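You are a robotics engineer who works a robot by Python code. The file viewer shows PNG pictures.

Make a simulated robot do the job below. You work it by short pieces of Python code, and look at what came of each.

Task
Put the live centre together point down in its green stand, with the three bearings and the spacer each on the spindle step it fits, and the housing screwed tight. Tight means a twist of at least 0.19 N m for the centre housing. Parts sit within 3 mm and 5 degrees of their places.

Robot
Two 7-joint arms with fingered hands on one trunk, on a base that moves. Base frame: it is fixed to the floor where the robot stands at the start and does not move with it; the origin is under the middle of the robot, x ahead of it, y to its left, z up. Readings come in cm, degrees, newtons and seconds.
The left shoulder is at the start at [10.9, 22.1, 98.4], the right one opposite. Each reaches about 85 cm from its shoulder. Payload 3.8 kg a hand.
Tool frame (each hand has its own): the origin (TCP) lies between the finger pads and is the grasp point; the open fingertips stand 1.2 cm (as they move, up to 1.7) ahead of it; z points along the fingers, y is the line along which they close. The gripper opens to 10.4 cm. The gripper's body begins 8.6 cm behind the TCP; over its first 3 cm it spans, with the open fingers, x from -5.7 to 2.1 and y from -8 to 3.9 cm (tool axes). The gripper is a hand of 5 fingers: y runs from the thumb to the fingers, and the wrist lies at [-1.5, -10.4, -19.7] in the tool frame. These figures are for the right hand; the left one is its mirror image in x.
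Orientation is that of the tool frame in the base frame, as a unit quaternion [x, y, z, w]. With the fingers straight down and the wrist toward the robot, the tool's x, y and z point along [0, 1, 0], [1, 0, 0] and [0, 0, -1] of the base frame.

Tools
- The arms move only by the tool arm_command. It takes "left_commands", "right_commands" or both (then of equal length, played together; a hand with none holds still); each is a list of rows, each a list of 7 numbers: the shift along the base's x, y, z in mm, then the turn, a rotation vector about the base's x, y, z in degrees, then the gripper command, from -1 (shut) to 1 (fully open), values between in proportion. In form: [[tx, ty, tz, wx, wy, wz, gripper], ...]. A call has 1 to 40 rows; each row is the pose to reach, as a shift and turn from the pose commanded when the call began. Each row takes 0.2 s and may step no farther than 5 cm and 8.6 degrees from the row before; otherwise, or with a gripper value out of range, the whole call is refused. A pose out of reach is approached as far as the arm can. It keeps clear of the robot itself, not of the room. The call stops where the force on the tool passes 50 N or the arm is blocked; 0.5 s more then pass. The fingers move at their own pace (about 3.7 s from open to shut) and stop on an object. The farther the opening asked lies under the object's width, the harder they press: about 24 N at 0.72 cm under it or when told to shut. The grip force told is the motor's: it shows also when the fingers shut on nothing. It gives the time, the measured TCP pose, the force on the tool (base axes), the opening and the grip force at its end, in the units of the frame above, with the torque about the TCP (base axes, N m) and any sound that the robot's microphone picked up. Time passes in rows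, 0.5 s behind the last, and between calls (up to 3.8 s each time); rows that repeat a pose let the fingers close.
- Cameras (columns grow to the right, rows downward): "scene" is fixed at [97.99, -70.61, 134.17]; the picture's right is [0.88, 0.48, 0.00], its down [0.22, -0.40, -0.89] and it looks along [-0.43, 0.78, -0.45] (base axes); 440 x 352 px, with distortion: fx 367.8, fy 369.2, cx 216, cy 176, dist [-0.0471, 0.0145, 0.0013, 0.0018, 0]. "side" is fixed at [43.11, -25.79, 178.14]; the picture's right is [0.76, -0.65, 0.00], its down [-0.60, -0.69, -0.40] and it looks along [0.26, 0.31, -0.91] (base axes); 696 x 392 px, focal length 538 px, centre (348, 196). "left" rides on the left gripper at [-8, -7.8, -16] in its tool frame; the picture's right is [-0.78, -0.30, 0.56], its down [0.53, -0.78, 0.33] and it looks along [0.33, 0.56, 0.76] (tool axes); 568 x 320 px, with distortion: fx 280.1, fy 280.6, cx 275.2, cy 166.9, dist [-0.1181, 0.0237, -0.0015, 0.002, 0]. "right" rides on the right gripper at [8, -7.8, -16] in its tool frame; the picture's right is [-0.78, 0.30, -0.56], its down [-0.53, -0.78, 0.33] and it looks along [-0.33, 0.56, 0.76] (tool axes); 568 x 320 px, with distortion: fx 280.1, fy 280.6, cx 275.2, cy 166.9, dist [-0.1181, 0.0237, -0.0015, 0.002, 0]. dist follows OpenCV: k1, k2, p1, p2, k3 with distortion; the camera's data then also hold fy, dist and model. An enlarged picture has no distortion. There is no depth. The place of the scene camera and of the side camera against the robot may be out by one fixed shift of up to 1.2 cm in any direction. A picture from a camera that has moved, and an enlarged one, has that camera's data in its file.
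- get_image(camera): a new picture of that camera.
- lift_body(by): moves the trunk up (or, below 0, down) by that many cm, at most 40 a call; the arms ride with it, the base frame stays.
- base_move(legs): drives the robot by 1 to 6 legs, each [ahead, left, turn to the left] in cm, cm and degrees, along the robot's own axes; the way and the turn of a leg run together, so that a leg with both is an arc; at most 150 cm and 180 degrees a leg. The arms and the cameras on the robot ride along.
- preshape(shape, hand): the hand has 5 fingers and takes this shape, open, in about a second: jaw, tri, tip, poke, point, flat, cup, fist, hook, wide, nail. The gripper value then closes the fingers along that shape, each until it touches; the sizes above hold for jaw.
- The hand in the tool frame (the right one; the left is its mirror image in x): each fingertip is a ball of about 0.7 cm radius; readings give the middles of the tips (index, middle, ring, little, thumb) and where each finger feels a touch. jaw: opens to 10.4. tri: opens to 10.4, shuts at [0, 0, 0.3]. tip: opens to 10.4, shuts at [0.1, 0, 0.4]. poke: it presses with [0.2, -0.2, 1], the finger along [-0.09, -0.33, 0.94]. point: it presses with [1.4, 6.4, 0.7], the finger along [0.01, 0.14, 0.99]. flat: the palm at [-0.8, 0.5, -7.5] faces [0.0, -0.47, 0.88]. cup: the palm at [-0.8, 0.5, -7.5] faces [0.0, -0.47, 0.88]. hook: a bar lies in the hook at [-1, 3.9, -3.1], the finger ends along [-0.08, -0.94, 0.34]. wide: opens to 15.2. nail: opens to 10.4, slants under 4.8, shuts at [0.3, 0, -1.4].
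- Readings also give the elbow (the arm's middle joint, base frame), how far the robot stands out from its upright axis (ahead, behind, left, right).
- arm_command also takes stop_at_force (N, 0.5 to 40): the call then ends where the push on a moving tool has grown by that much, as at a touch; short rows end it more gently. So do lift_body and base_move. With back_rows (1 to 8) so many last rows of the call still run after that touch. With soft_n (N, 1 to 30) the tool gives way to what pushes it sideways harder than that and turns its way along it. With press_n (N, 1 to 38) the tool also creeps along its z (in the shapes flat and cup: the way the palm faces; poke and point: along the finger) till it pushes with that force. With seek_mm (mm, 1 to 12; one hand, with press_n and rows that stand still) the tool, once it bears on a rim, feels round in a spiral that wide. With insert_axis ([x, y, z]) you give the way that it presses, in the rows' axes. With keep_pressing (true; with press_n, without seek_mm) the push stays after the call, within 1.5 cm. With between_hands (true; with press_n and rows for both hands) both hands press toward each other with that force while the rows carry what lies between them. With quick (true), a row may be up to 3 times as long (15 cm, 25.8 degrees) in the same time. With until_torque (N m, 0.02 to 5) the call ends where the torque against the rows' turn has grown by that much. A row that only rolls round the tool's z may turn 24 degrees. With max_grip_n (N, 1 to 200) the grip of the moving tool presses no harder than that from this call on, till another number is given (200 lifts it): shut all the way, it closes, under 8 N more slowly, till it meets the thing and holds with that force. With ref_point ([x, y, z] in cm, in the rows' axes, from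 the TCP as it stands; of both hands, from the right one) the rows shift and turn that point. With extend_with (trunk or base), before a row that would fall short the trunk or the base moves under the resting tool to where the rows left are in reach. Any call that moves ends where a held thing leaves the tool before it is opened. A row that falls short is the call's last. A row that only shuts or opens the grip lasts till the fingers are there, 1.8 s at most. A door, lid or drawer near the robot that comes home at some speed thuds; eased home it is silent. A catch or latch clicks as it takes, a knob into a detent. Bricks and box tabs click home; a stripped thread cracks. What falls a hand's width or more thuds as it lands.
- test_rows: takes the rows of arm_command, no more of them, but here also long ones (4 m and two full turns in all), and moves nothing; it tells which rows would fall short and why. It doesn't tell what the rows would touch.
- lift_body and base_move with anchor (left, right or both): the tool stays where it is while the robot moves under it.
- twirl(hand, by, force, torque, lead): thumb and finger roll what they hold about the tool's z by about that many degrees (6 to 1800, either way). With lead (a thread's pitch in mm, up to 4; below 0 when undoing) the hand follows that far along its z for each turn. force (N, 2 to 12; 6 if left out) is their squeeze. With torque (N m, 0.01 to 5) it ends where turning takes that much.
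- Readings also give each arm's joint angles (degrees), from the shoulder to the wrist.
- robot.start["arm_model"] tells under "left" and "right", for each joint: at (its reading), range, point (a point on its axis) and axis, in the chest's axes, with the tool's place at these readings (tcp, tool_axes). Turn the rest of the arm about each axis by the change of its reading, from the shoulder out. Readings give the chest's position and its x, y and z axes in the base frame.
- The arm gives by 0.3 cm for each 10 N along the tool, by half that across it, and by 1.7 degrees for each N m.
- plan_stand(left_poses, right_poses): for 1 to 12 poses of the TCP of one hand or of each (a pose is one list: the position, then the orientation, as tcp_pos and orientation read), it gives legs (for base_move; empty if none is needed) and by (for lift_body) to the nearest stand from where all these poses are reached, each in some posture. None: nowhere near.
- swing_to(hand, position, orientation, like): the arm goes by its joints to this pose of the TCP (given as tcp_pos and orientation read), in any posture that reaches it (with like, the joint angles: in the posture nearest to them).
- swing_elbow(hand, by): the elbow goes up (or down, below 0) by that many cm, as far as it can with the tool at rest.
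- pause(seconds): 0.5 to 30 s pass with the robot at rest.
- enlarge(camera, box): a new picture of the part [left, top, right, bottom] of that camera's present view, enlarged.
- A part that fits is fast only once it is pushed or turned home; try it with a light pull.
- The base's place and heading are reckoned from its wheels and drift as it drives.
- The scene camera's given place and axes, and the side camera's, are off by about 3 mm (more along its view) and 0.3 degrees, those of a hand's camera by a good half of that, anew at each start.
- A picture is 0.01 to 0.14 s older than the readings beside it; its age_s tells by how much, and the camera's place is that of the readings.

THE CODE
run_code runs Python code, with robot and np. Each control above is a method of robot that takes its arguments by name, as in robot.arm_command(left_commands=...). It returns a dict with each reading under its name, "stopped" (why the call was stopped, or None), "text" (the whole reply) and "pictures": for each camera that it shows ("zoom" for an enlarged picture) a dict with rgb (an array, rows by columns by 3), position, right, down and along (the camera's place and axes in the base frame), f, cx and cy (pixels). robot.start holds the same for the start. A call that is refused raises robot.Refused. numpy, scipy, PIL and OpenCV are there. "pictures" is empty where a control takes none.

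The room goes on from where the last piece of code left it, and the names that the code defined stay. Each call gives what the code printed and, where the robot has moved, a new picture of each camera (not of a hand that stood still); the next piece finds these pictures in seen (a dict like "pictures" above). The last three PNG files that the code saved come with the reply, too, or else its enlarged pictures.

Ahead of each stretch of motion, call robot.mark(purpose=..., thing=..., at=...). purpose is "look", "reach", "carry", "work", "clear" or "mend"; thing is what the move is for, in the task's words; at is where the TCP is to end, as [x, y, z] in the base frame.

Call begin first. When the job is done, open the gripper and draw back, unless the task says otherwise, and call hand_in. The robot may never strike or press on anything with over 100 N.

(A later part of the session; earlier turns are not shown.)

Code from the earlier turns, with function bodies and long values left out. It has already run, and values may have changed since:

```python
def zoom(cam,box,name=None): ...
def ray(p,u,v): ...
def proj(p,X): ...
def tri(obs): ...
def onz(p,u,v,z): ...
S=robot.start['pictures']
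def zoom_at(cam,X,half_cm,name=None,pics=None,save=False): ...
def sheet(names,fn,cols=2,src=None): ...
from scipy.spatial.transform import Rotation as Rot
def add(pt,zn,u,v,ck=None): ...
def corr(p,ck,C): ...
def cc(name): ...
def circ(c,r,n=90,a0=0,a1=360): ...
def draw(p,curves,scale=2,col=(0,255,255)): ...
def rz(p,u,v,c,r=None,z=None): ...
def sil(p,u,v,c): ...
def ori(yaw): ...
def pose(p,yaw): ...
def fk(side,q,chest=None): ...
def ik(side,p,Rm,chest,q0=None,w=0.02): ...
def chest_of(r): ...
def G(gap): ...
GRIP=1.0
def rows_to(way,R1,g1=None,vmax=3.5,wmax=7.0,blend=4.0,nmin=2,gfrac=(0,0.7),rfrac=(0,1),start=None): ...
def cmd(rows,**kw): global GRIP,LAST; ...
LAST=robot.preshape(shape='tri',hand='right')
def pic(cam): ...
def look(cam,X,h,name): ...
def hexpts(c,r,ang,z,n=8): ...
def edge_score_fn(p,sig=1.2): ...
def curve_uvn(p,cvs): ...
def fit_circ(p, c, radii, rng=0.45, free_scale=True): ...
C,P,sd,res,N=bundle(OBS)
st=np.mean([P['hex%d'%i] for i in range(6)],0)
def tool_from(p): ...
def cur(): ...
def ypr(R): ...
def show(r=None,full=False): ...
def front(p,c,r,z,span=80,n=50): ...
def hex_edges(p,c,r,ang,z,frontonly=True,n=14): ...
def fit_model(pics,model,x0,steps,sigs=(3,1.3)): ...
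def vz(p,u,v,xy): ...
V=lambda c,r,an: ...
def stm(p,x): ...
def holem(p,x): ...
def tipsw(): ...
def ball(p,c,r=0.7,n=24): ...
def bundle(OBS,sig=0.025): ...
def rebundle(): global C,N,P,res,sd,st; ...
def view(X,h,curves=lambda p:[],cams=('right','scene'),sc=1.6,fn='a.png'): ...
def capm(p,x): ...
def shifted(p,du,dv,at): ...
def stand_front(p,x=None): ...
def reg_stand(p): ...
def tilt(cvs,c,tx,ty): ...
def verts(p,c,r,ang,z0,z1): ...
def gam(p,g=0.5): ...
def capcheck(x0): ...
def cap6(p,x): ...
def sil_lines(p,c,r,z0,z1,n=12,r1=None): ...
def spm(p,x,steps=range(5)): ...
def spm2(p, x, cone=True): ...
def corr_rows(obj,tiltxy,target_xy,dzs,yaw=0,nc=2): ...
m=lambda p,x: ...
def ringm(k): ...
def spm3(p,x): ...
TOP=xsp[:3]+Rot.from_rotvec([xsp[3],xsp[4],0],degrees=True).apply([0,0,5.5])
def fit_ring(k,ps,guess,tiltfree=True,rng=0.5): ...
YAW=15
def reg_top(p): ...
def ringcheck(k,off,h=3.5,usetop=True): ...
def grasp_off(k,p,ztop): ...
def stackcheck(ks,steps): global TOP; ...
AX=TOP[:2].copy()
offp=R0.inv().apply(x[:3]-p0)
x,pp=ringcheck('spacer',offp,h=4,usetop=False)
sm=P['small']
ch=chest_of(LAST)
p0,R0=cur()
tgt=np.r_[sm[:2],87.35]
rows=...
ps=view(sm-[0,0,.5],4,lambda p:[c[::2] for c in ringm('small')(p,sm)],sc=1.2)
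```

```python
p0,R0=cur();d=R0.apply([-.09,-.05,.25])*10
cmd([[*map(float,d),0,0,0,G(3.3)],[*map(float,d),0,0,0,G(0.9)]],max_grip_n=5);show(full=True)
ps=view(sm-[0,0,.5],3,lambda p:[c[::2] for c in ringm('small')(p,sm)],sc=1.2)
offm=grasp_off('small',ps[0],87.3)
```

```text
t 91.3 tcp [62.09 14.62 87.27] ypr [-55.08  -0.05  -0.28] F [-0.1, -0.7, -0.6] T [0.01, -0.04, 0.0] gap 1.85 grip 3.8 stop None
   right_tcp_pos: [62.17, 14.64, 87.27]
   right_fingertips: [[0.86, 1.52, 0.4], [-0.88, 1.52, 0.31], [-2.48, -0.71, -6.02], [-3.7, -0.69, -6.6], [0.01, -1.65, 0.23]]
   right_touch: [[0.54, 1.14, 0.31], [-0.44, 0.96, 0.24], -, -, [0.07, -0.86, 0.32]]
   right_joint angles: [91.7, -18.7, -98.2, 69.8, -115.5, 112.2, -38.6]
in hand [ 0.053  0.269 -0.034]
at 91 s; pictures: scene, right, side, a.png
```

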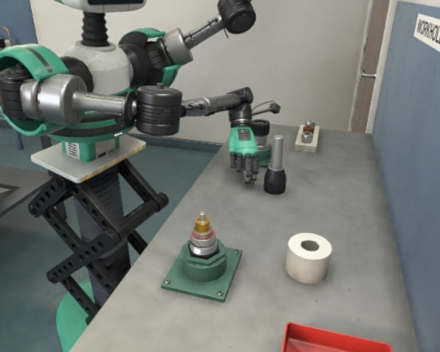

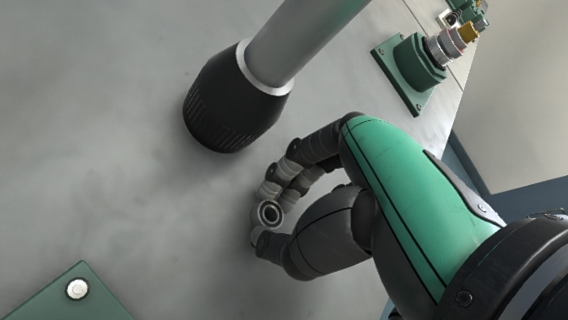

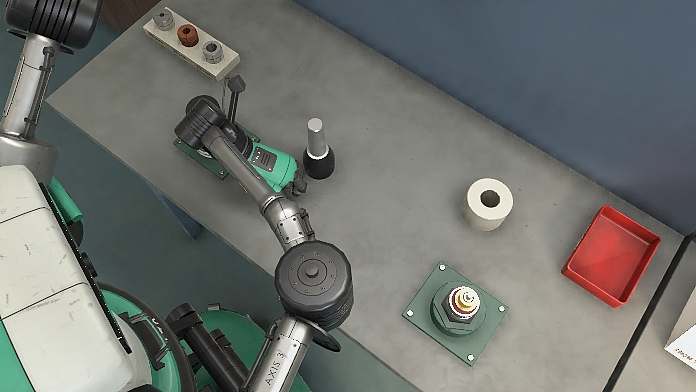

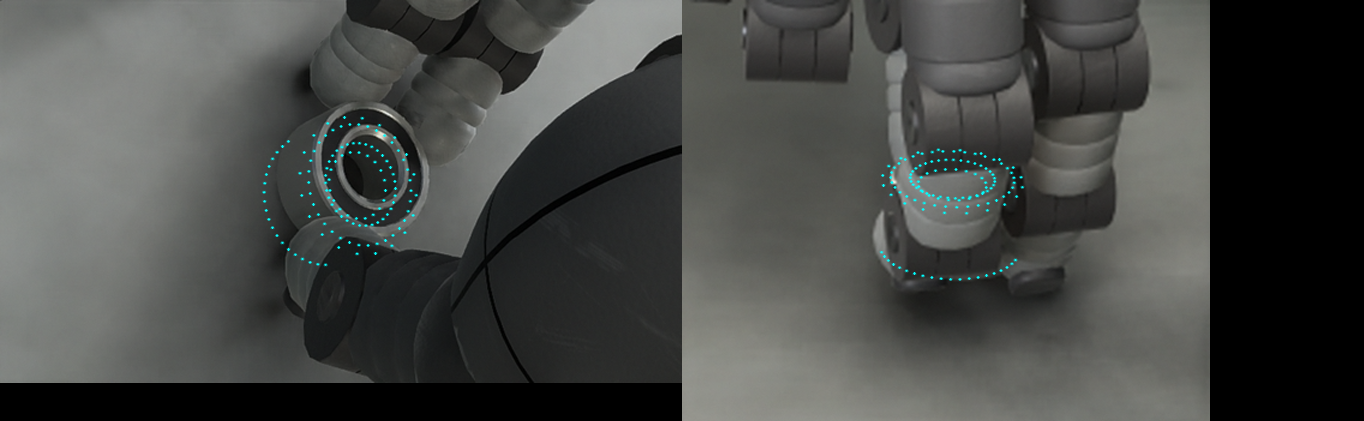

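```python
AX=TOP[:2].copy()
p0,R0=cur();tgt=np.r_[AX,TOP[2]+0.6+1.2]-ori(YAW).apply(offm)
robot.mark(purpose="carry",thing="small bearing",at=[float(tgt[0]),float(tgt[1]),98.8])
cmd(rows_to([p0+[0,0,4.5],[61.3,9,97],np.r_[tgt[:2],104],tgt],YAW,vmax=3.3,blend=3.0,rfrac=(.35,.93)),max_grip_n=6);show(full=True)
x,pp=ringcheck('small',offm,h=3.2,usetop=False)
```

```text
t 96.4 tcp [ 69.72 -22.87 100.82] ypr [14.82 -0.03  0.18] F [0.2, -0.5, 0.1] T [0.02, 0.01, -0.02] gap 1.56 grip 5.9 stop None
   right_tcp_pos: [69.69, -23.0, 100.81]
   right_fingertips: [[0.89, 1.47, 0.4], [-0.91, 1.41, 0.45], [-2.49, -0.38, -6.54], [-3.67, -0.58, -6.98], [0.04, -1.49, 0.26]]
   right_touch: [[0.6, 1.04, 0.35], [-0.55, 0.89, 0.4], -, -, [-0.01, -0.91, 0.29]]
   right_joint angles: [121.0, 73.3, -105.1, 121.3, -102.2, 62.0, -142.3]
reg shift [-0.053 -0.121  0.007]
ring [ 69.92 -22.86 100.82] [0.02 0.02] [ 69.934 -22.848 100.824   0.902  -0.412]
off axis [-0.008  0.12 ]
at 96 s; pictures: scene, right, side, a.png
```

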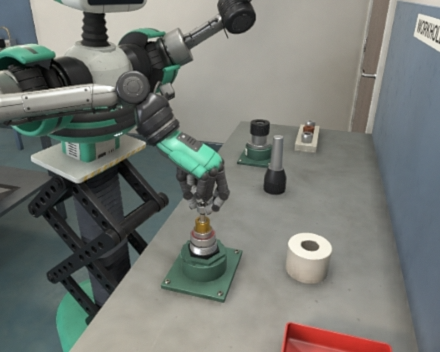

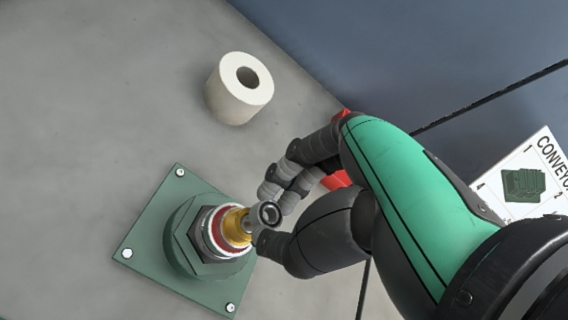

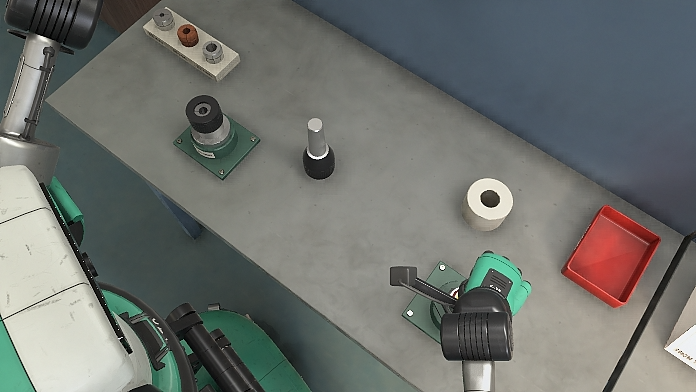

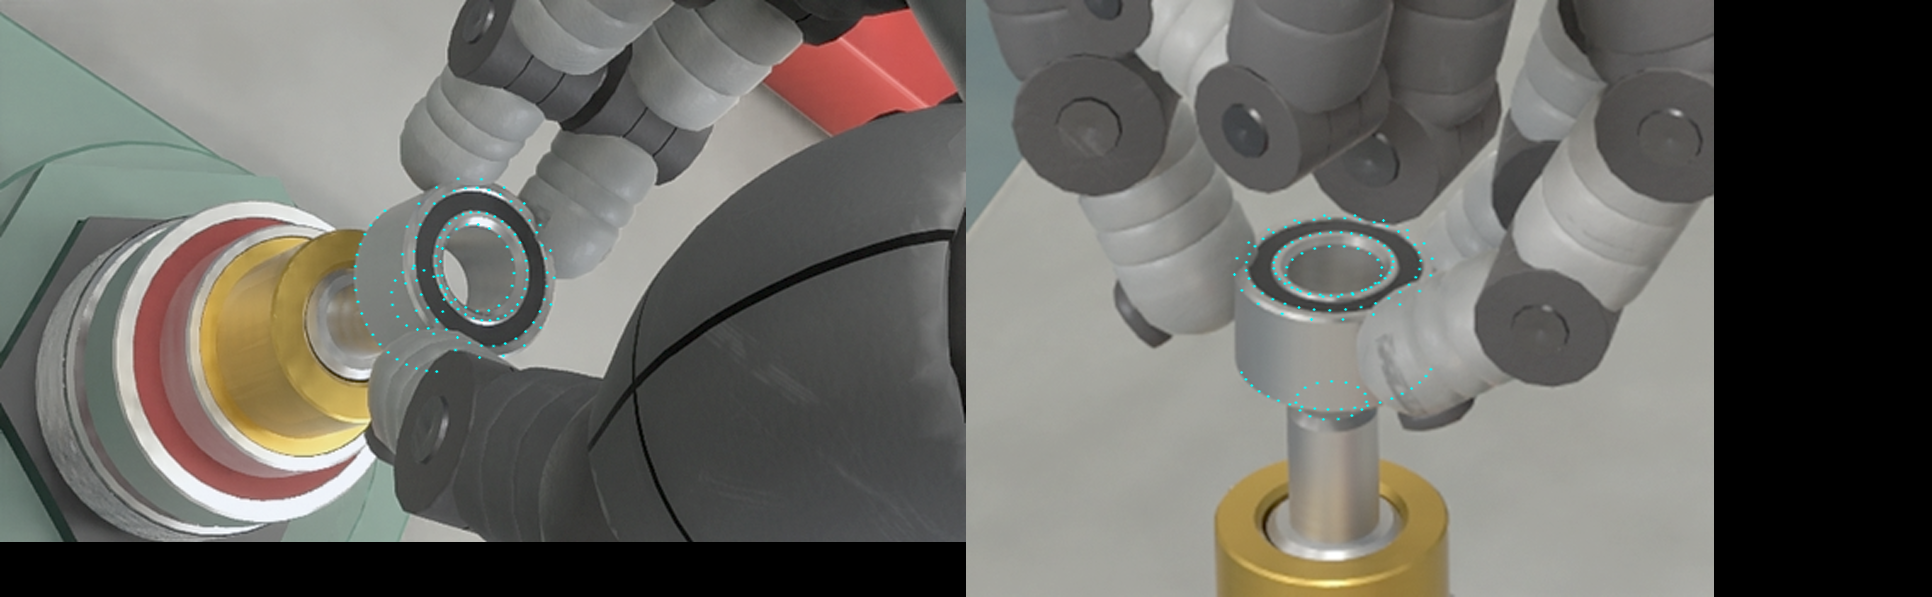

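```python
rows=corr_rows(x[:3],x[3:]*0,AX+[0,.015],[-.12,-.3,-.45,-.6,-.78,-1.05,-1.4,-1.7,-1.95,-2.18])
cmd(rows,stop_at_force=3);show(full=True)
x,pp=ringcheck('small',offm,h=3.2,usetop=False)
```

```text
shift [ 0.008 -0.105  0.   ] turn [-0.  0.  0.]
t 99.3 tcp [ 69.72 -23.13  98.88] ypr [14.72 -0.1   0.11] F [0.6, 0.3, 1.3] T [-0.02, -0.04, -0.02] gap 1.44 grip 5.6 stop stopped in row 10 (right hand): the force on the tool changed by as much as was asked; the commanded pose now lies on the row's line, as far along as the tool got
   right_tcp_pos: [69.87, -23.09, 98.87]
   right_fingertips: [[0.82, 1.55, 0.42], [-0.91, 1.41, 0.45], [-2.49, -0.38, -6.54], [-3.67, -0.58, -6.98], [0.04, -1.49, 0.26]]
   right_touch: [[0.59, 0.98, 0.42], [-0.56, 0.92, 0.36], -, -, [0.02, -0.92, 0.27]]
   right_joint angles: [118.7, 73.8, -106.0, 121.8, -105.1, 59.7, -141.4]
   stopped in row 10 (right hand): the force on the tool changed by as much as was asked; the commanded pose now lies on the row's line, as far along as the tool got
reg shift [-0.064  0.046 -0.037]
ring [ 69.89 -22.99  98.79] [0.01 0.01] [ 69.929 -22.975  98.796  -0.053   0.855]
off axis [-0.013 -0.007]
at 99 s; pictures: scene, right, side, a.png
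```

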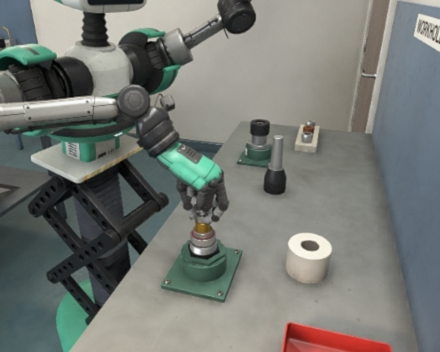

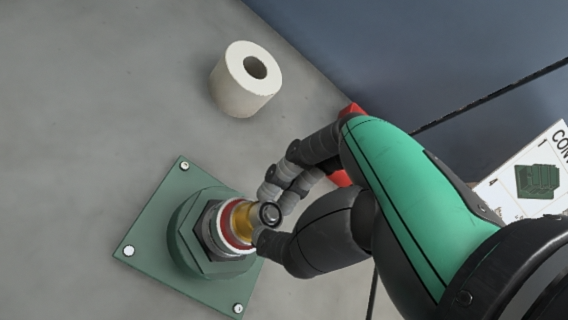

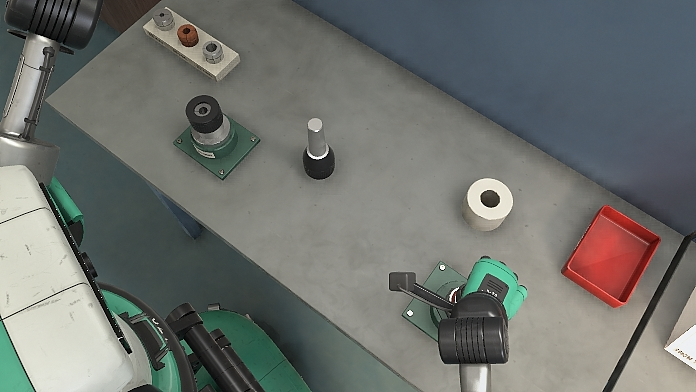

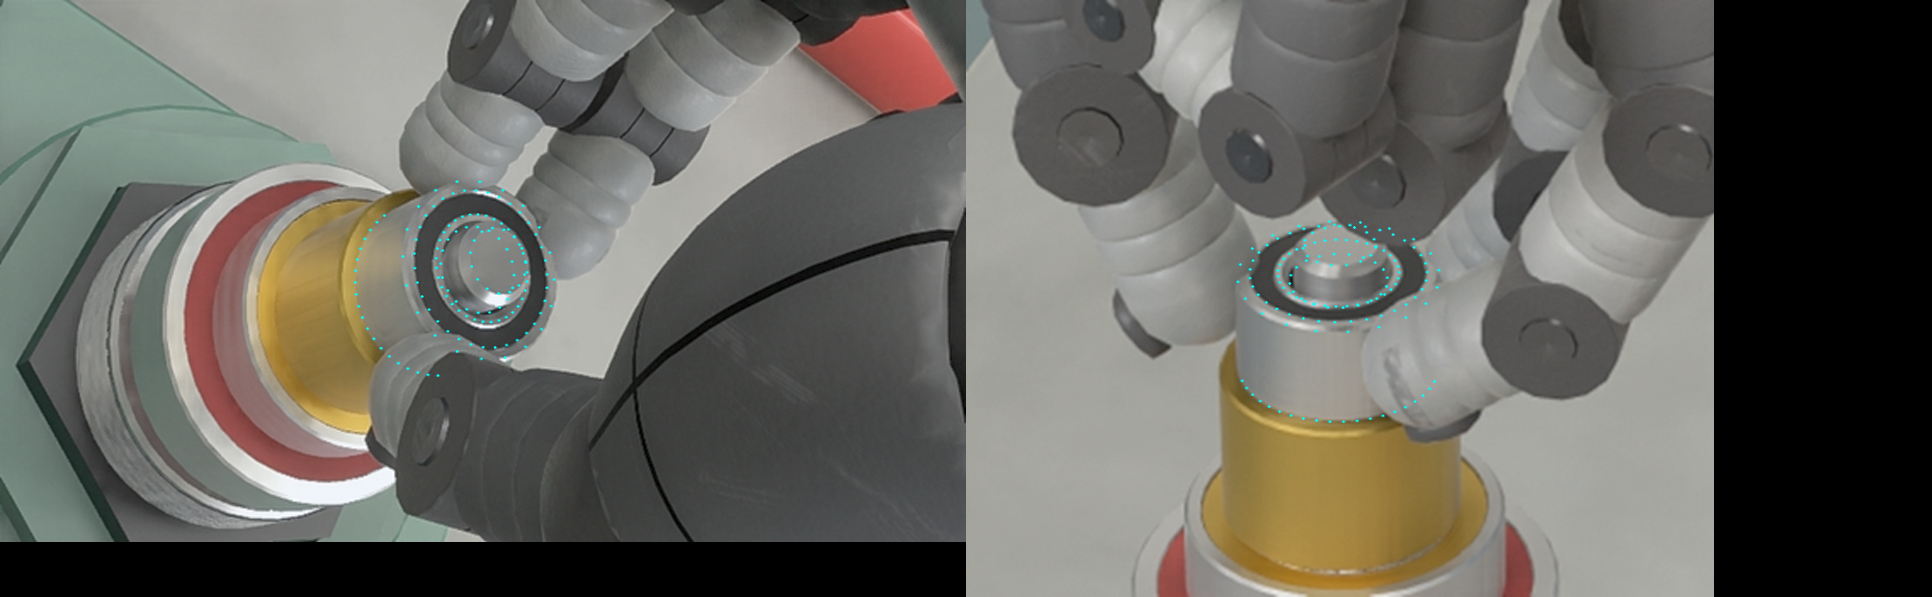

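```python
robot.mark(purpose="clear",thing="small bearing",at=[69.7,-23.1,103.0])
cmd([[0,0,0,0,0,0,G(3.3)]]);show()
ho=P['hous'];p0,R0=cur();tgt=np.r_[ho[:2],ho[2]-2.15]-ori(20).apply([0,0.05,0])
rows=rows_to([p0+[0,0,5],np.r_[tgt[:2],106],tgt],20,G(4.6),vmax=3.6,blend=3.0,rfrac=(.05,.8))
robot.mark(purpose="reach",thing="centre housing",at=[float(v) for v in tgt])
cmd(rows);show(full=True)
def hom(p,x):
    # x: centre of the bottom, tilt
    b=x[:3];z=b[2];hand=np.linalg.norm(p['position']-b)<42
    cv=[circ(b+[0,0,15.2],1.18,50),front(p,b,2.98,z+.03,85,70),front(p,b,2.0,z+6.7,90,50)]+sil_lines(p,b,1.54,z+7.6,z+11.8,25,1.41)
    if not hand: cv+=sil_lines(p,b,3.0,z+.2,z+3.4,25)+sil_lines(p,b,2.93,z+4.1,z+6.3,15,2.18)
    return tilt(cv,b,*(x[3:5] if len(x)>3 else(0,0)))
ps=view(ho-[0,0,7.5],9.5,lambda p:[c[::2] for c in hom(p,ho-[0,0,15.2])],sc=1.6)
p0,R0=cur();print(R0.inv().apply(fit_circ(ps[0],ho,[1.18],free_scale=False)[2]-p0))
stackcheck(['red','yellow','spacer','small'],())
```

```text
t 101.1 tcp [ 69.72 -23.14  98.82] ypr [14.72 -0.06  0.12] F [-0.7, -0.3, 0.3] T [0.02, 0.01, 0.0] gap 3.09 grip 0.1 stop None
t 105.1 tcp [70.47 13.94 99.24] ypr [20.47  0.03  0.  ] F [0.2, 0.6, -0.6] T [0.01, -0.02, -0.01] gap 4.47 grip 0.1 stop None
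   right_tcp_pos: [70.34, 13.84, 99.23]
   right_fingertips: [[0.94, 2.97, 0.41], [-0.89, 2.96, 0.37], [-2.58, -0.67, -5.6], [-3.56, -0.92, -6.17], [-0.15, -2.99, 0.18]]
   right_joint angles: [115.7, 7.1, -101.3, 91.2, -107.5, 65.4, -108.9]
[ 0.00970398  0.04311669 -2.0460453 ]
TOP [ 69.93535867 -22.95876     99.13812977]
at 105 s; pictures: scene, right, side, a.png, b.png
```

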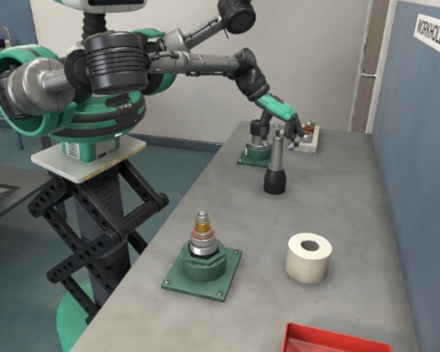

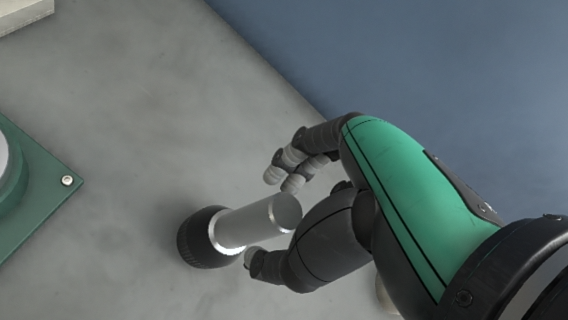

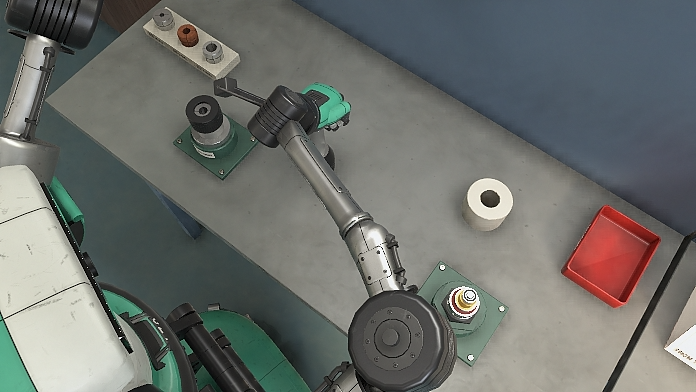

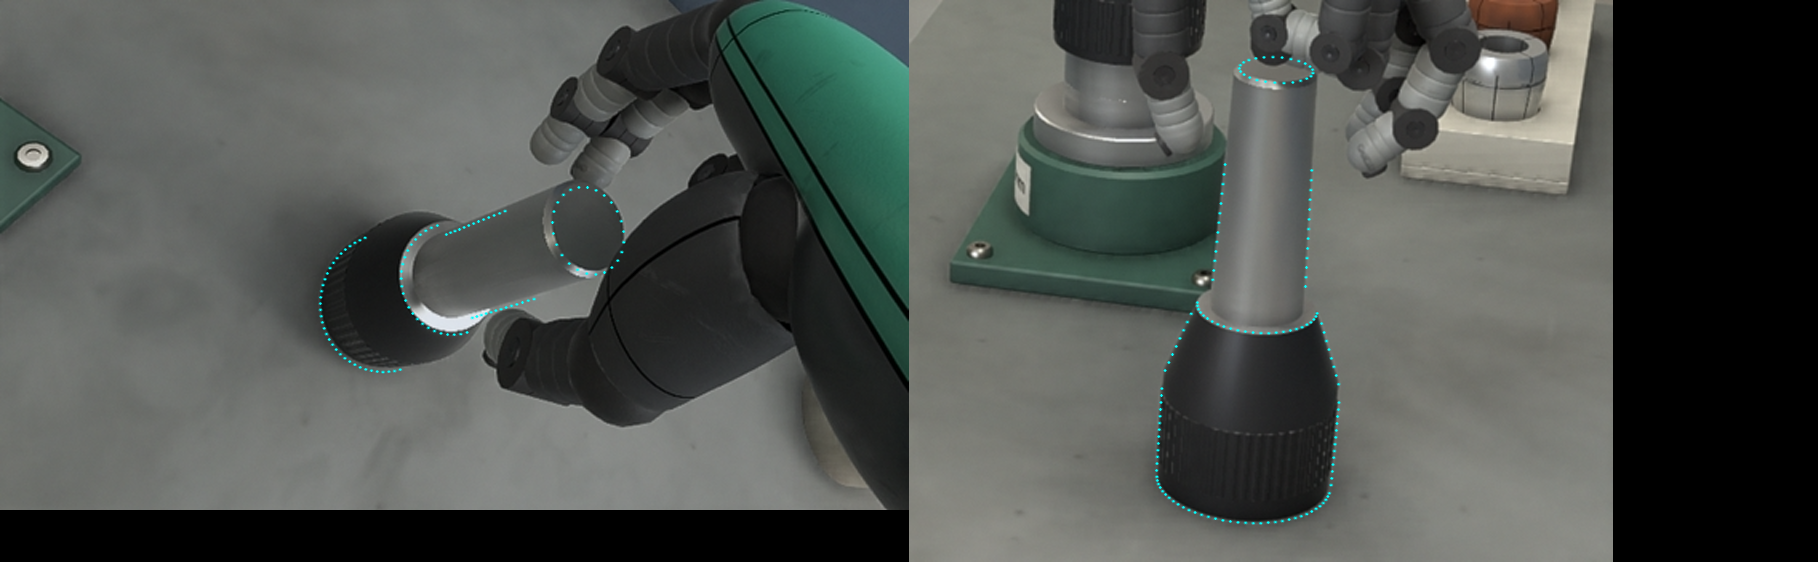

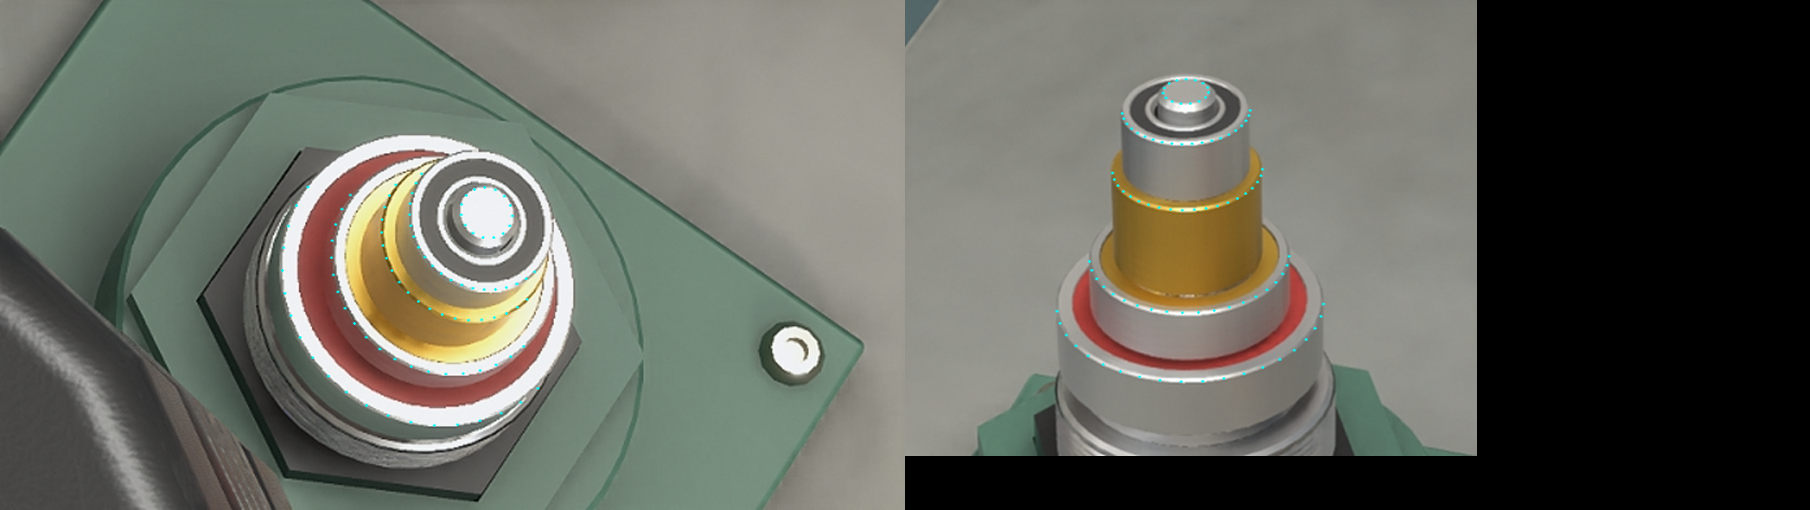

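```python
cmd([[0,0,0,0,0,0,G(1.0)]],max_grip_n=7);show(full=True)
assert LAST['right_gripper_force']>4
robot.mark(purpose="carry",thing="centre housing",at=[69.9,-23.0,106.2])
cmd([[0,0,z,0,0,0,GRIP] for z in(0.2,1,3,6,10,14)],max_grip_n=13);show(full=True)
ps=view(ho-[0,0,6.5],9.5,lambda p:[c[::2] for c in hom(p,ho-[0,0,15.2-1.3])],sc=1.3)
```

```text
t 106.4 tcp [70.41 13.92 99.2 ] ypr [20.44  0.03  0.02] F [-2.2, -0.2, -0.9] T [0.0, 0.02, -0.04] gap 2.41 grip 6.7 stop None
   right_tcp_pos: [70.29, 13.81, 99.2]
   right_mean force: [-0.9, -0.47, 0.21]
   right_fingertips: [[0.93, 1.64, 0.28], [-0.87, 1.68, 0.38], [-2.43, -0.81, -6.03], [-3.59, -0.61, -6.65], [0.0, -2.05, 0.27]]
   right_touch: [[0.55, 1.18, 0.35], [-0.65, 1.23, 0.26], -, -, [-0.15, -1.41, 0.3]]
   right_joint angles: [115.7, 7.2, -101.4, 91.3, -107.6, 65.4, -108.8]
t 108.2 tcp [ 70.54  14.04 100.49] ypr [20.44  0.06  0.03] F [0.2, -0.3, -7.6] T [0.01, -0.01, 0.01] gap 2.01 grip 13.6 stop None
   right_tcp_pos: [70.52, 13.99, 100.46]
   right_fingertips: [[0.82, 1.71, 0.32], [-0.91, 1.75, 0.45], [-2.42, -0.48, -6.48], [-3.73, -0.49, -7.03], [-0.05, -1.84, 0.32]]
   right_touch: [[0.57, 1.36, 0.35], [-0.64, 1.31, 0.38], -, -, [-0.01, -1.3, 0.28]]
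   right_joint angles: [116.6, 7.2, -100.2, 90.6, -106.2, 66.4, -110.0]
at 108 s; pictures: scene, right, side, a.png
```

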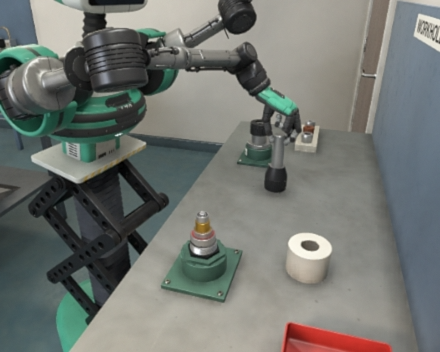

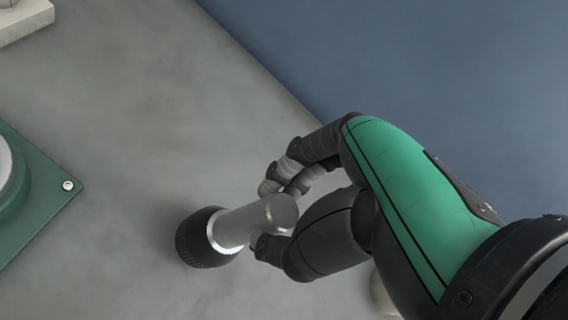

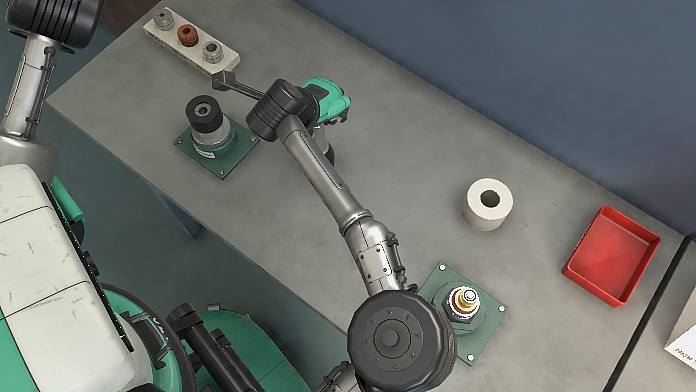

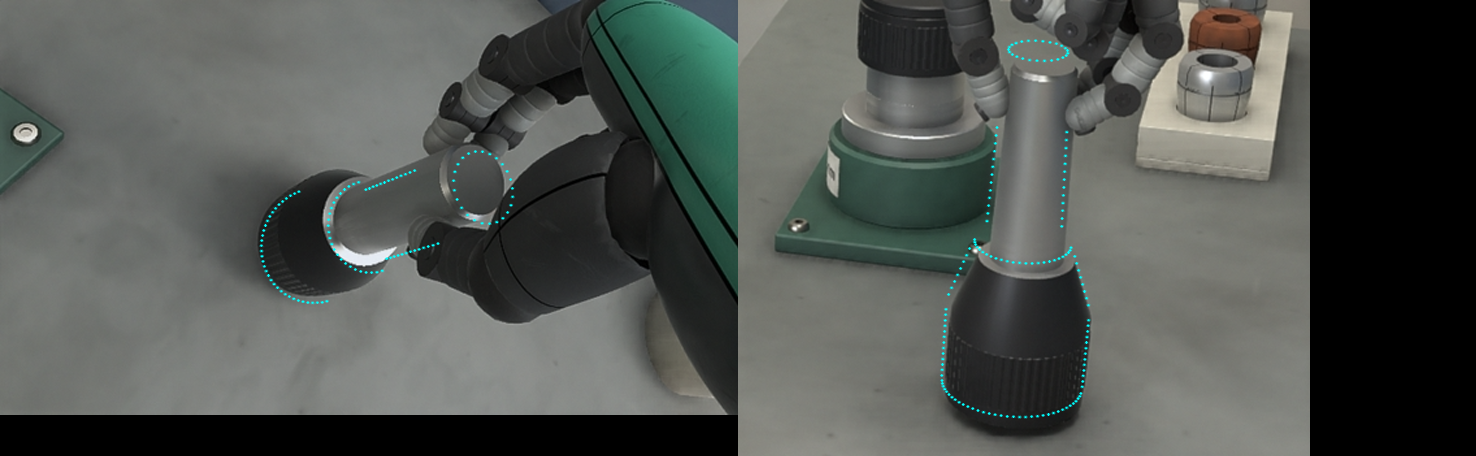

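```python
def hofit(guess,reg=False,fn='a.png',sc=1.3,steps=(.08,.08,.1,.5,.5)):
    pp=[look(c,guess[:3]+[0,0,7.0],9.8,'g') for c in('right','scene')]
    if reg:
        w=look('right',st,6,'w');d=reg_stand(w)['position']-w['position'];pp[0]={**pp[0],'position':pp[0]['position']+d}
    pp=[gam(p,.7) for p in pp]
    x=fit_model(pp,hom,guess,steps,sigs=(4,2,1.1));print('housing',x.round(3))
    sheet([draw(p,[c[::2] for c in hom(p,x)],sc) for p in pp],fn);return x,pp
u0=fit_circ(ps[0],ho+[.2,0.1,.7],[1.18],free_scale=False)[0];print(ray(ps[0],*u0)[1]@np.stack([ps[0]['right'],ps[0]['down']],1))
LAST=robot.pause(seconds=1.0);show(full=True)
x,pp=hofit(np.r_[ho+[.1,0,-15.2+.65],0,0])
u1=fit_circ(pp[0],ho+[.2,0.1,.7],[1.18],free_scale=False)[0];print(ray(pp[0],*u1)[1]@np.stack([pp[0]['right'],pp[0]['down']],1))
```

```text
[0.03311726 0.15416845]
t 109.2 tcp [ 70.48  14.06 100.5 ] ypr [20.43  0.1   0.04] F [0.3, 0.8, -8.0] T [0.02, 0.0, -0.03] gap 1.99 grip 13.0 stop None
   right_tcp_pos: [70.4, 13.94, 100.64]
   right_mean force: [-0.31, 0.06, -7.63]
   right_fingertips: [[0.87, 1.59, 0.39], [-0.91, 1.75, 0.45], [-2.42, -0.48, -6.48], [-3.73, -0.49, -7.03], [-0.05, -1.84, 0.32]]
   right_touch: [[0.56, 1.28, 0.39], [-0.67, 1.29, 0.37], -, -, [0.01, -1.25, 0.24]]
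   right_joint angles: [116.6, 7.1, -100.2, 90.6, -106.1, 66.4, -110.0]
housing [70.571 14.151 86.085  0.387  0.446]
[0.01088559 0.1632821 ]
at 109 s; pictures: scene, side, a.png
```

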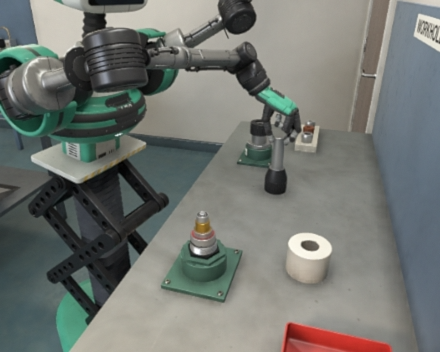

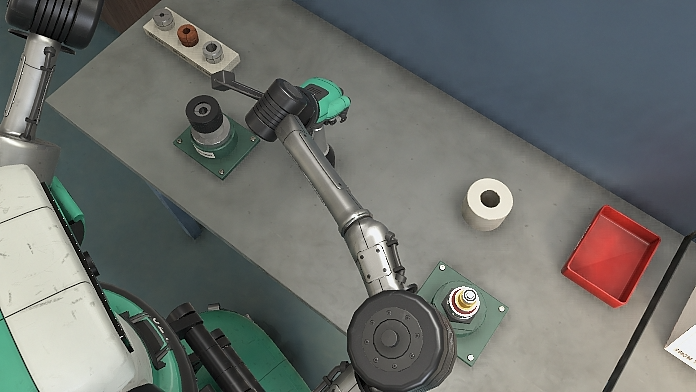

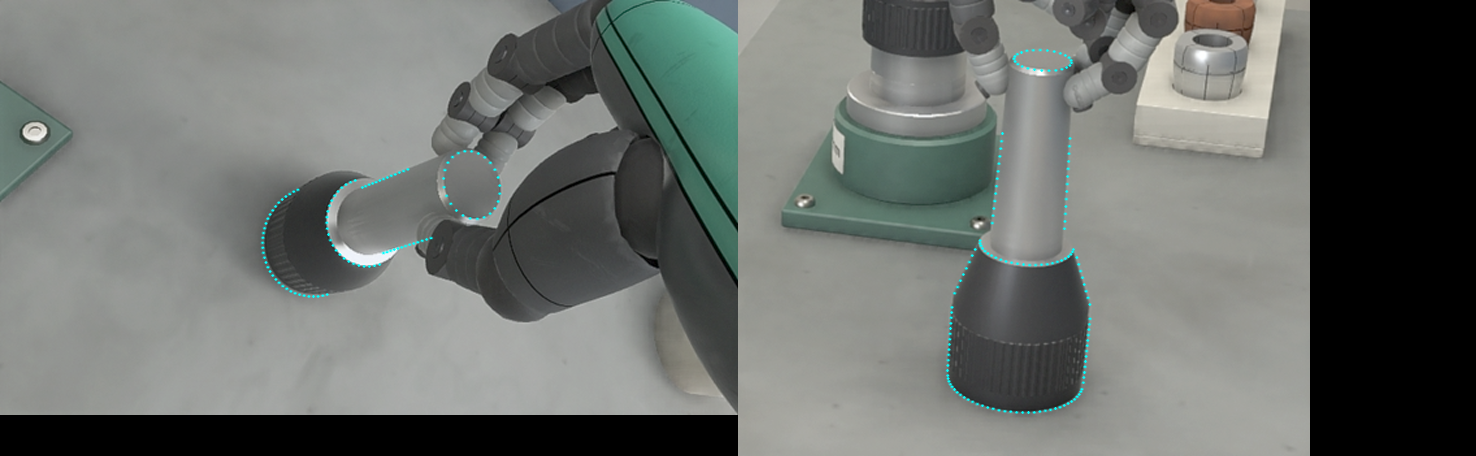

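```python
robot.mark(purpose="mend",thing="centre housing",at=[70.5,14.0,98.3])
cmd([[0,0,-2,0,0,0,G(3.4)],[0.3,0,-8,0,0,0,G(3.4)],[0.6,0,-16,0,0,0,G(3.4)],[0.6,0,-23,0,0,0,G(3.4)]]);show()
cmd([[0,0,0,0,0,0,G(0.8)]],max_grip_n=7.5);show(full=True)
cmd([[0,0,0,0,0,0,GRIP]],max_grip_n=18);show(full=True)
x,pp=hofit(x)
```

```text
t 110.7 tcp [70.35 13.78 98.1 ] ypr [20.38  0.15 -0.02] F [-0.2, 0.3, 0.2] T [0.0, -0.01, 0.02] gap 3.45 grip 0.1 stop None
t 112.0 tcp [70.38 13.79 98.11] ypr [20.36  0.12 -0.03] F [-0.5, 0.4, -0.2] T [0.03, -0.02, -0.05] gap 2.15 grip 7.2 stop None
   right_tcp_pos: [70.39, 13.86, 98.2]
   right_mean force: [0.51, -0.06, 0.06]
   right_fingertips: [[0.89, 1.75, 0.34], [-0.79, 1.78, 0.35], [-2.39, -0.75, -6.1], [-3.62, -0.82, -6.76], [0.0, -1.9, 0.21]]
   right_touch: [[0.72, 1.27, 0.37], [-0.6, 1.35, 0.34], -, -, [-0.01, -1.33, 0.33]]
   right_joint angles: [114.8, 7.0, -102.1, 91.3, -108.7, 64.8, -108.0]
t 113.3 tcp [70.36 13.79 98.11] ypr [20.33  0.17 -0.06] F [-0.6, -0.6, -0.2] T [0.01, 0.02, -0.04] gap 2.06 grip 18.1 stop None
   right_tcp_pos: [70.38, 13.86, 98.21]
   right_mean force: [-0.19, 0.03, 0.11]
   right_fingertips: [[0.89, 1.75, 0.34], [-0.88, 1.71, 0.39], [-2.51, -0.46, -6.5], [-3.77, -0.63, -6.99], [0.05, -1.73, 0.31]]
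   right_touch: [[0.69, 1.41, 0.36], [-0.78, 1.32, 0.36], -, -, [0.04, -1.32, 0.26]]
   right_joint angles: [114.8, 6.9, -102.1, 91.3, -108.7, 64.8, -108.1]
housing [70.571 13.992 86.084  0.013 -0.276]
at 113 s; pictures: scene, right, side, a.png
```

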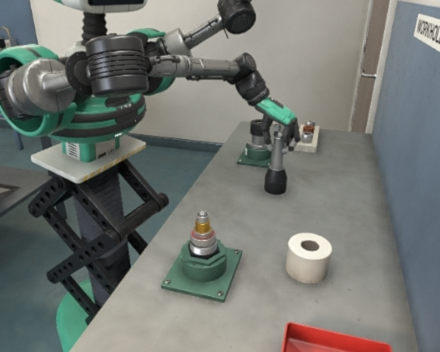

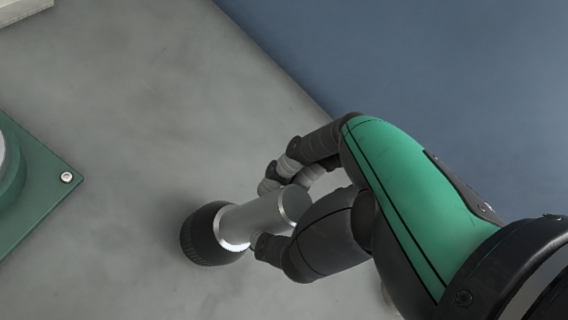

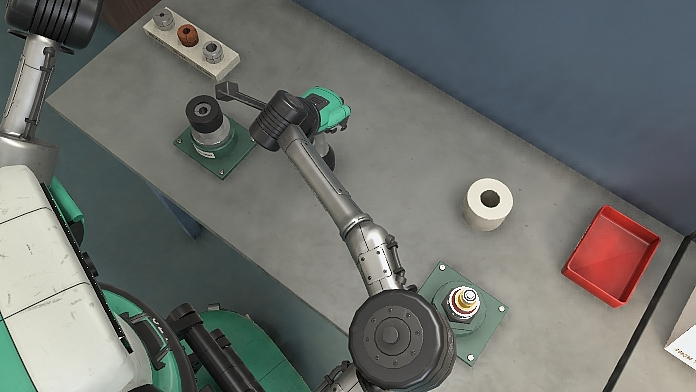

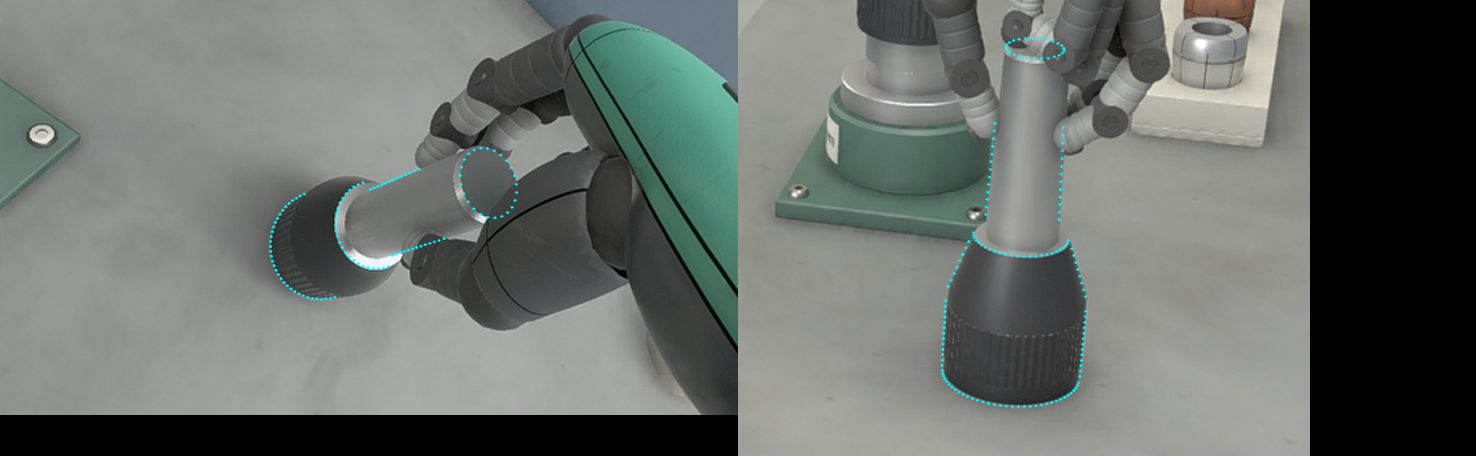

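```python
def topdir(p,guess):
    u=fit_circ(p,guess,[1.18],free_scale=False)[0];return (ray(p,*u)[1]@np.stack([p['right'],p['down']],1)).round(4)
print(topdir(pp[0],x[:3]+[0,0,15.2]))
p0,R0=cur();offh=R0.inv().apply(x[:3]-p0);print(offh)
robot.mark(purpose="carry",thing="centre housing",at=[69.9,-23.0,105.2])
cmd([[0,0,z,0,0,0,GRIP] for z in(0,0,1,3,6,9,12)],max_grip_n=24);show(full=True)
p0,R0=cur();x,pp=hofit(np.r_[p0+R0.apply(offh),0,0]);print(R0.inv().apply(x[:3]-p0));print(topdir(pp[0],x[:3]+[0,0,15.2]))
```

```text
[0.0781 0.1278]
[ 0.12701542  0.30745514 12.01992673]
t 115.3 tcp [70.48 13.87 99.42] ypr [20.36  0.17  0.07] F [0.7, -0.2, -9.8] T [-0.04, 0.0, 0.0] gap 1.76 grip 24.3 stop None
   right_tcp_pos: [70.44, 13.69, 99.56]
   right_fingertips: [[0.91, 1.7, 0.39], [-1.01, 1.65, 0.41], [-2.5, -0.49, -6.58], [-3.77, -0.63, -6.99], [-0.1, -1.74, 0.36]]
   right_touch: [[0.6, 1.41, 0.34], [-0.87, 1.36, 0.38], -, -, [-0.1, -1.31, 0.28]]
   right_joint angles: [115.8, 7.2, -101.0, 91.0, -107.3, 65.7, -109.3]
housing [70.485 13.752 87.271 -1.007  0.997]
[-0.1260629   0.0056876  12.14565908]
[0.0787 0.1265]
at 115 s; pictures: scene, right, side, a.png
```

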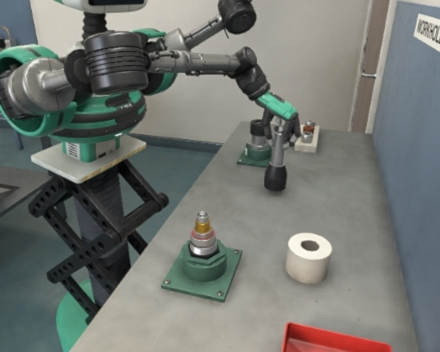

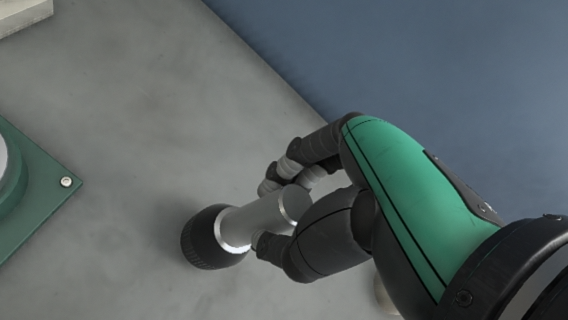

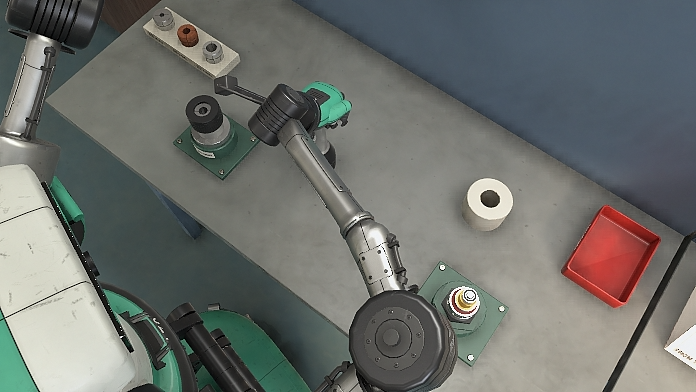

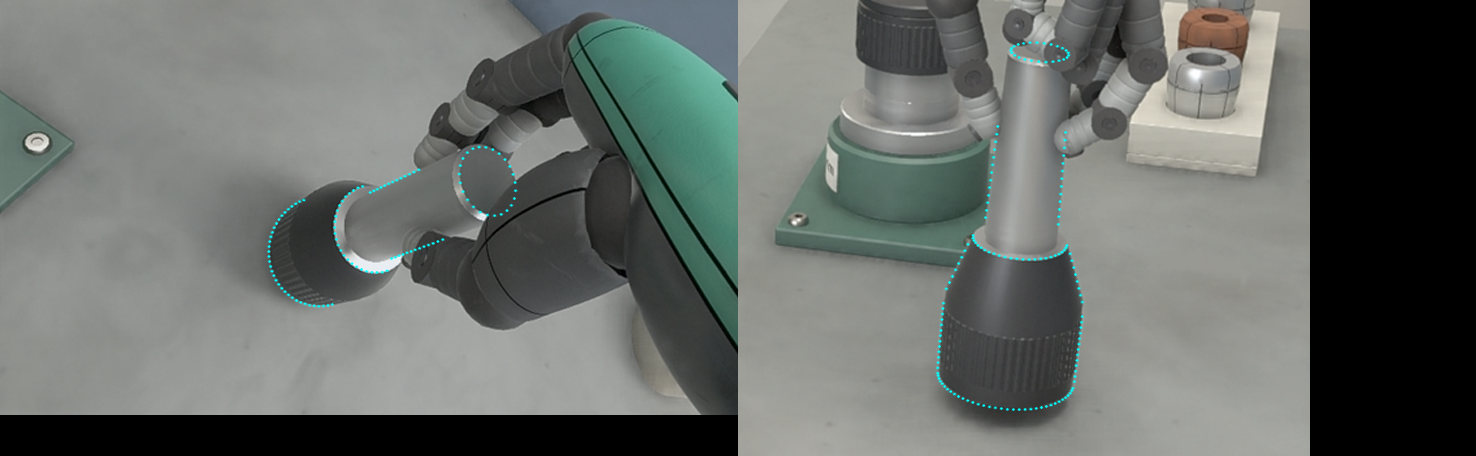

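```python
p0,R0=cur();offh=R0.inv().apply(x[:3]-p0)
R1=Rot.from_euler('z',6,degrees=True)*Rot.from_rotvec([-x[3]*.8,-x[4]*.8,0],degrees=True)*R0
AX=np.array([69.95,-22.97])
tgt=np.r_[AX,96.7]-R1.apply(offh);print(tgt,ypr(R1))
rows=rows_to([p0+[0,-1,3],[70,-13,113.5],np.r_[tgt[:2],113.8],tgt],R1,vmax=2.3,blend=3.0,rfrac=(.1,.8));print(len(rows))
for r in rows[-12:]: print((p0+np.array(r[:3])/10+R1.apply(offh)-TOP).round(1),end='')
t=robot.test_rows(right_commands=rows);print(t['text'])
```

```text
[ 69.77805124 -23.04383509 108.84487302] [26.36 -0.85  0.55]
27
[ 0.3 12.7  1.1][ 0.2 10.7  1.8][0.2 8.5 2.2][0.2 6.3 2.3][0.1 4.1 2.4][0.1 2.  2.3][0.  0.5 1.4][0.  0.  0.1][ 0. -0. -1.][ 0.  -0.  -1.8][ 0.  -0.  -2.3][ 0.  -0.  -2.4]every row is in reach
right fingertips at the last pose, as now bent (base frame): [[70.9, -21.4, 108.5], [71.7, -23.1, 108.5], [70.4, -25.5, 115.5], [70.8, -26.7, 115.8], [68.2, -23.9, 108.6]]
at 115 s; pictures: scene, side
```

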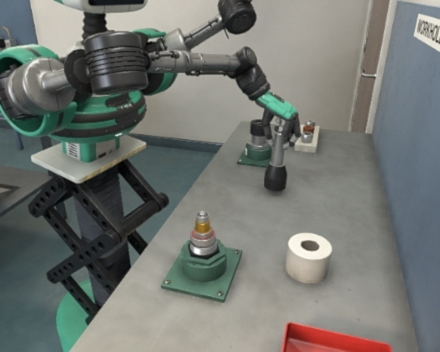

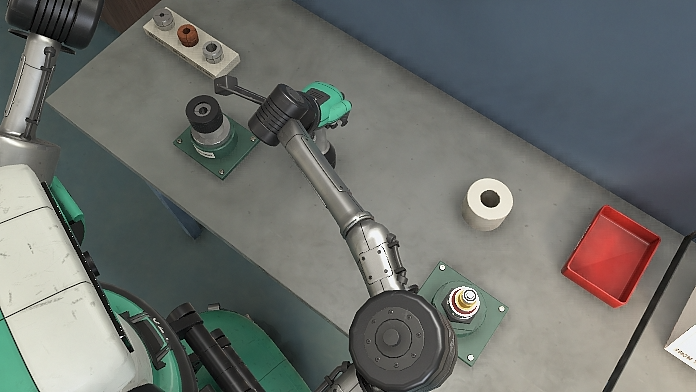

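```python
A=np.array([[0]*6+[GRIP]]+rows);n=len(rows)
steps=np.r_[np.ones(n-10),[.95,.85,.75,.7,.6,.55,.5,.5,.5,.5,.5,.55,.65,.8]];ts=np.r_[np.cumsum(steps),n]
from scipy.interpolate import CubicSpline
rows2=CubicSpline(np.arange(n+1),A)(ts);rows2[:,6]=GRIP;print(len(rows2),ts[-3:])
cmd(rows2.tolist());show(full=True)
p0,R0=cur();x,pp=hofit(np.r_[p0+R0.apply(offh),0,0],reg=True,sc=1.7);print(R0.inv().apply(x[:3]-p0),x[:2]-AX);print(topdir(pp[0],x[:3]+[0,0,15.2]))
```

```text
32 [25.1 25.9 27. ]
t 122.5 tcp [ 69.79 -23.05 108.9 ] ypr [26.6  -0.93  0.68] F [-0.3, 0.5, -8.9] T [-0.02, 0.0, 0.04] gap 1.79 grip 23.8 stop None
   right_tcp_pos: [69.74, -22.94, 108.94]
   right_fingertips: [[0.81, 1.6, 0.36], [-0.74, 1.67, 0.43], [-2.5, -0.49, -6.58], [-3.77, -0.63, -6.99], [-0.02, -1.82, 0.32]]
   right_touch: [[0.68, 1.21, 0.36], [-0.59, 1.36, 0.49], -, -, [-0.01, -1.29, 0.31]]
   right_joint angles: [121.8, 72.2, -93.2, 114.1, -85.9, 68.3, -161.9]
reg shift [-0.169 -0.064 -0.048]
housing [ 69.849 -22.853  96.58    0.537  -0.067]
[ 0.00657763 -0.06188116 12.325056  ] [-0.10069706  0.11658112]
[0.0726 0.1254]
at 123 s; pictures: scene, right, side, a.png
```

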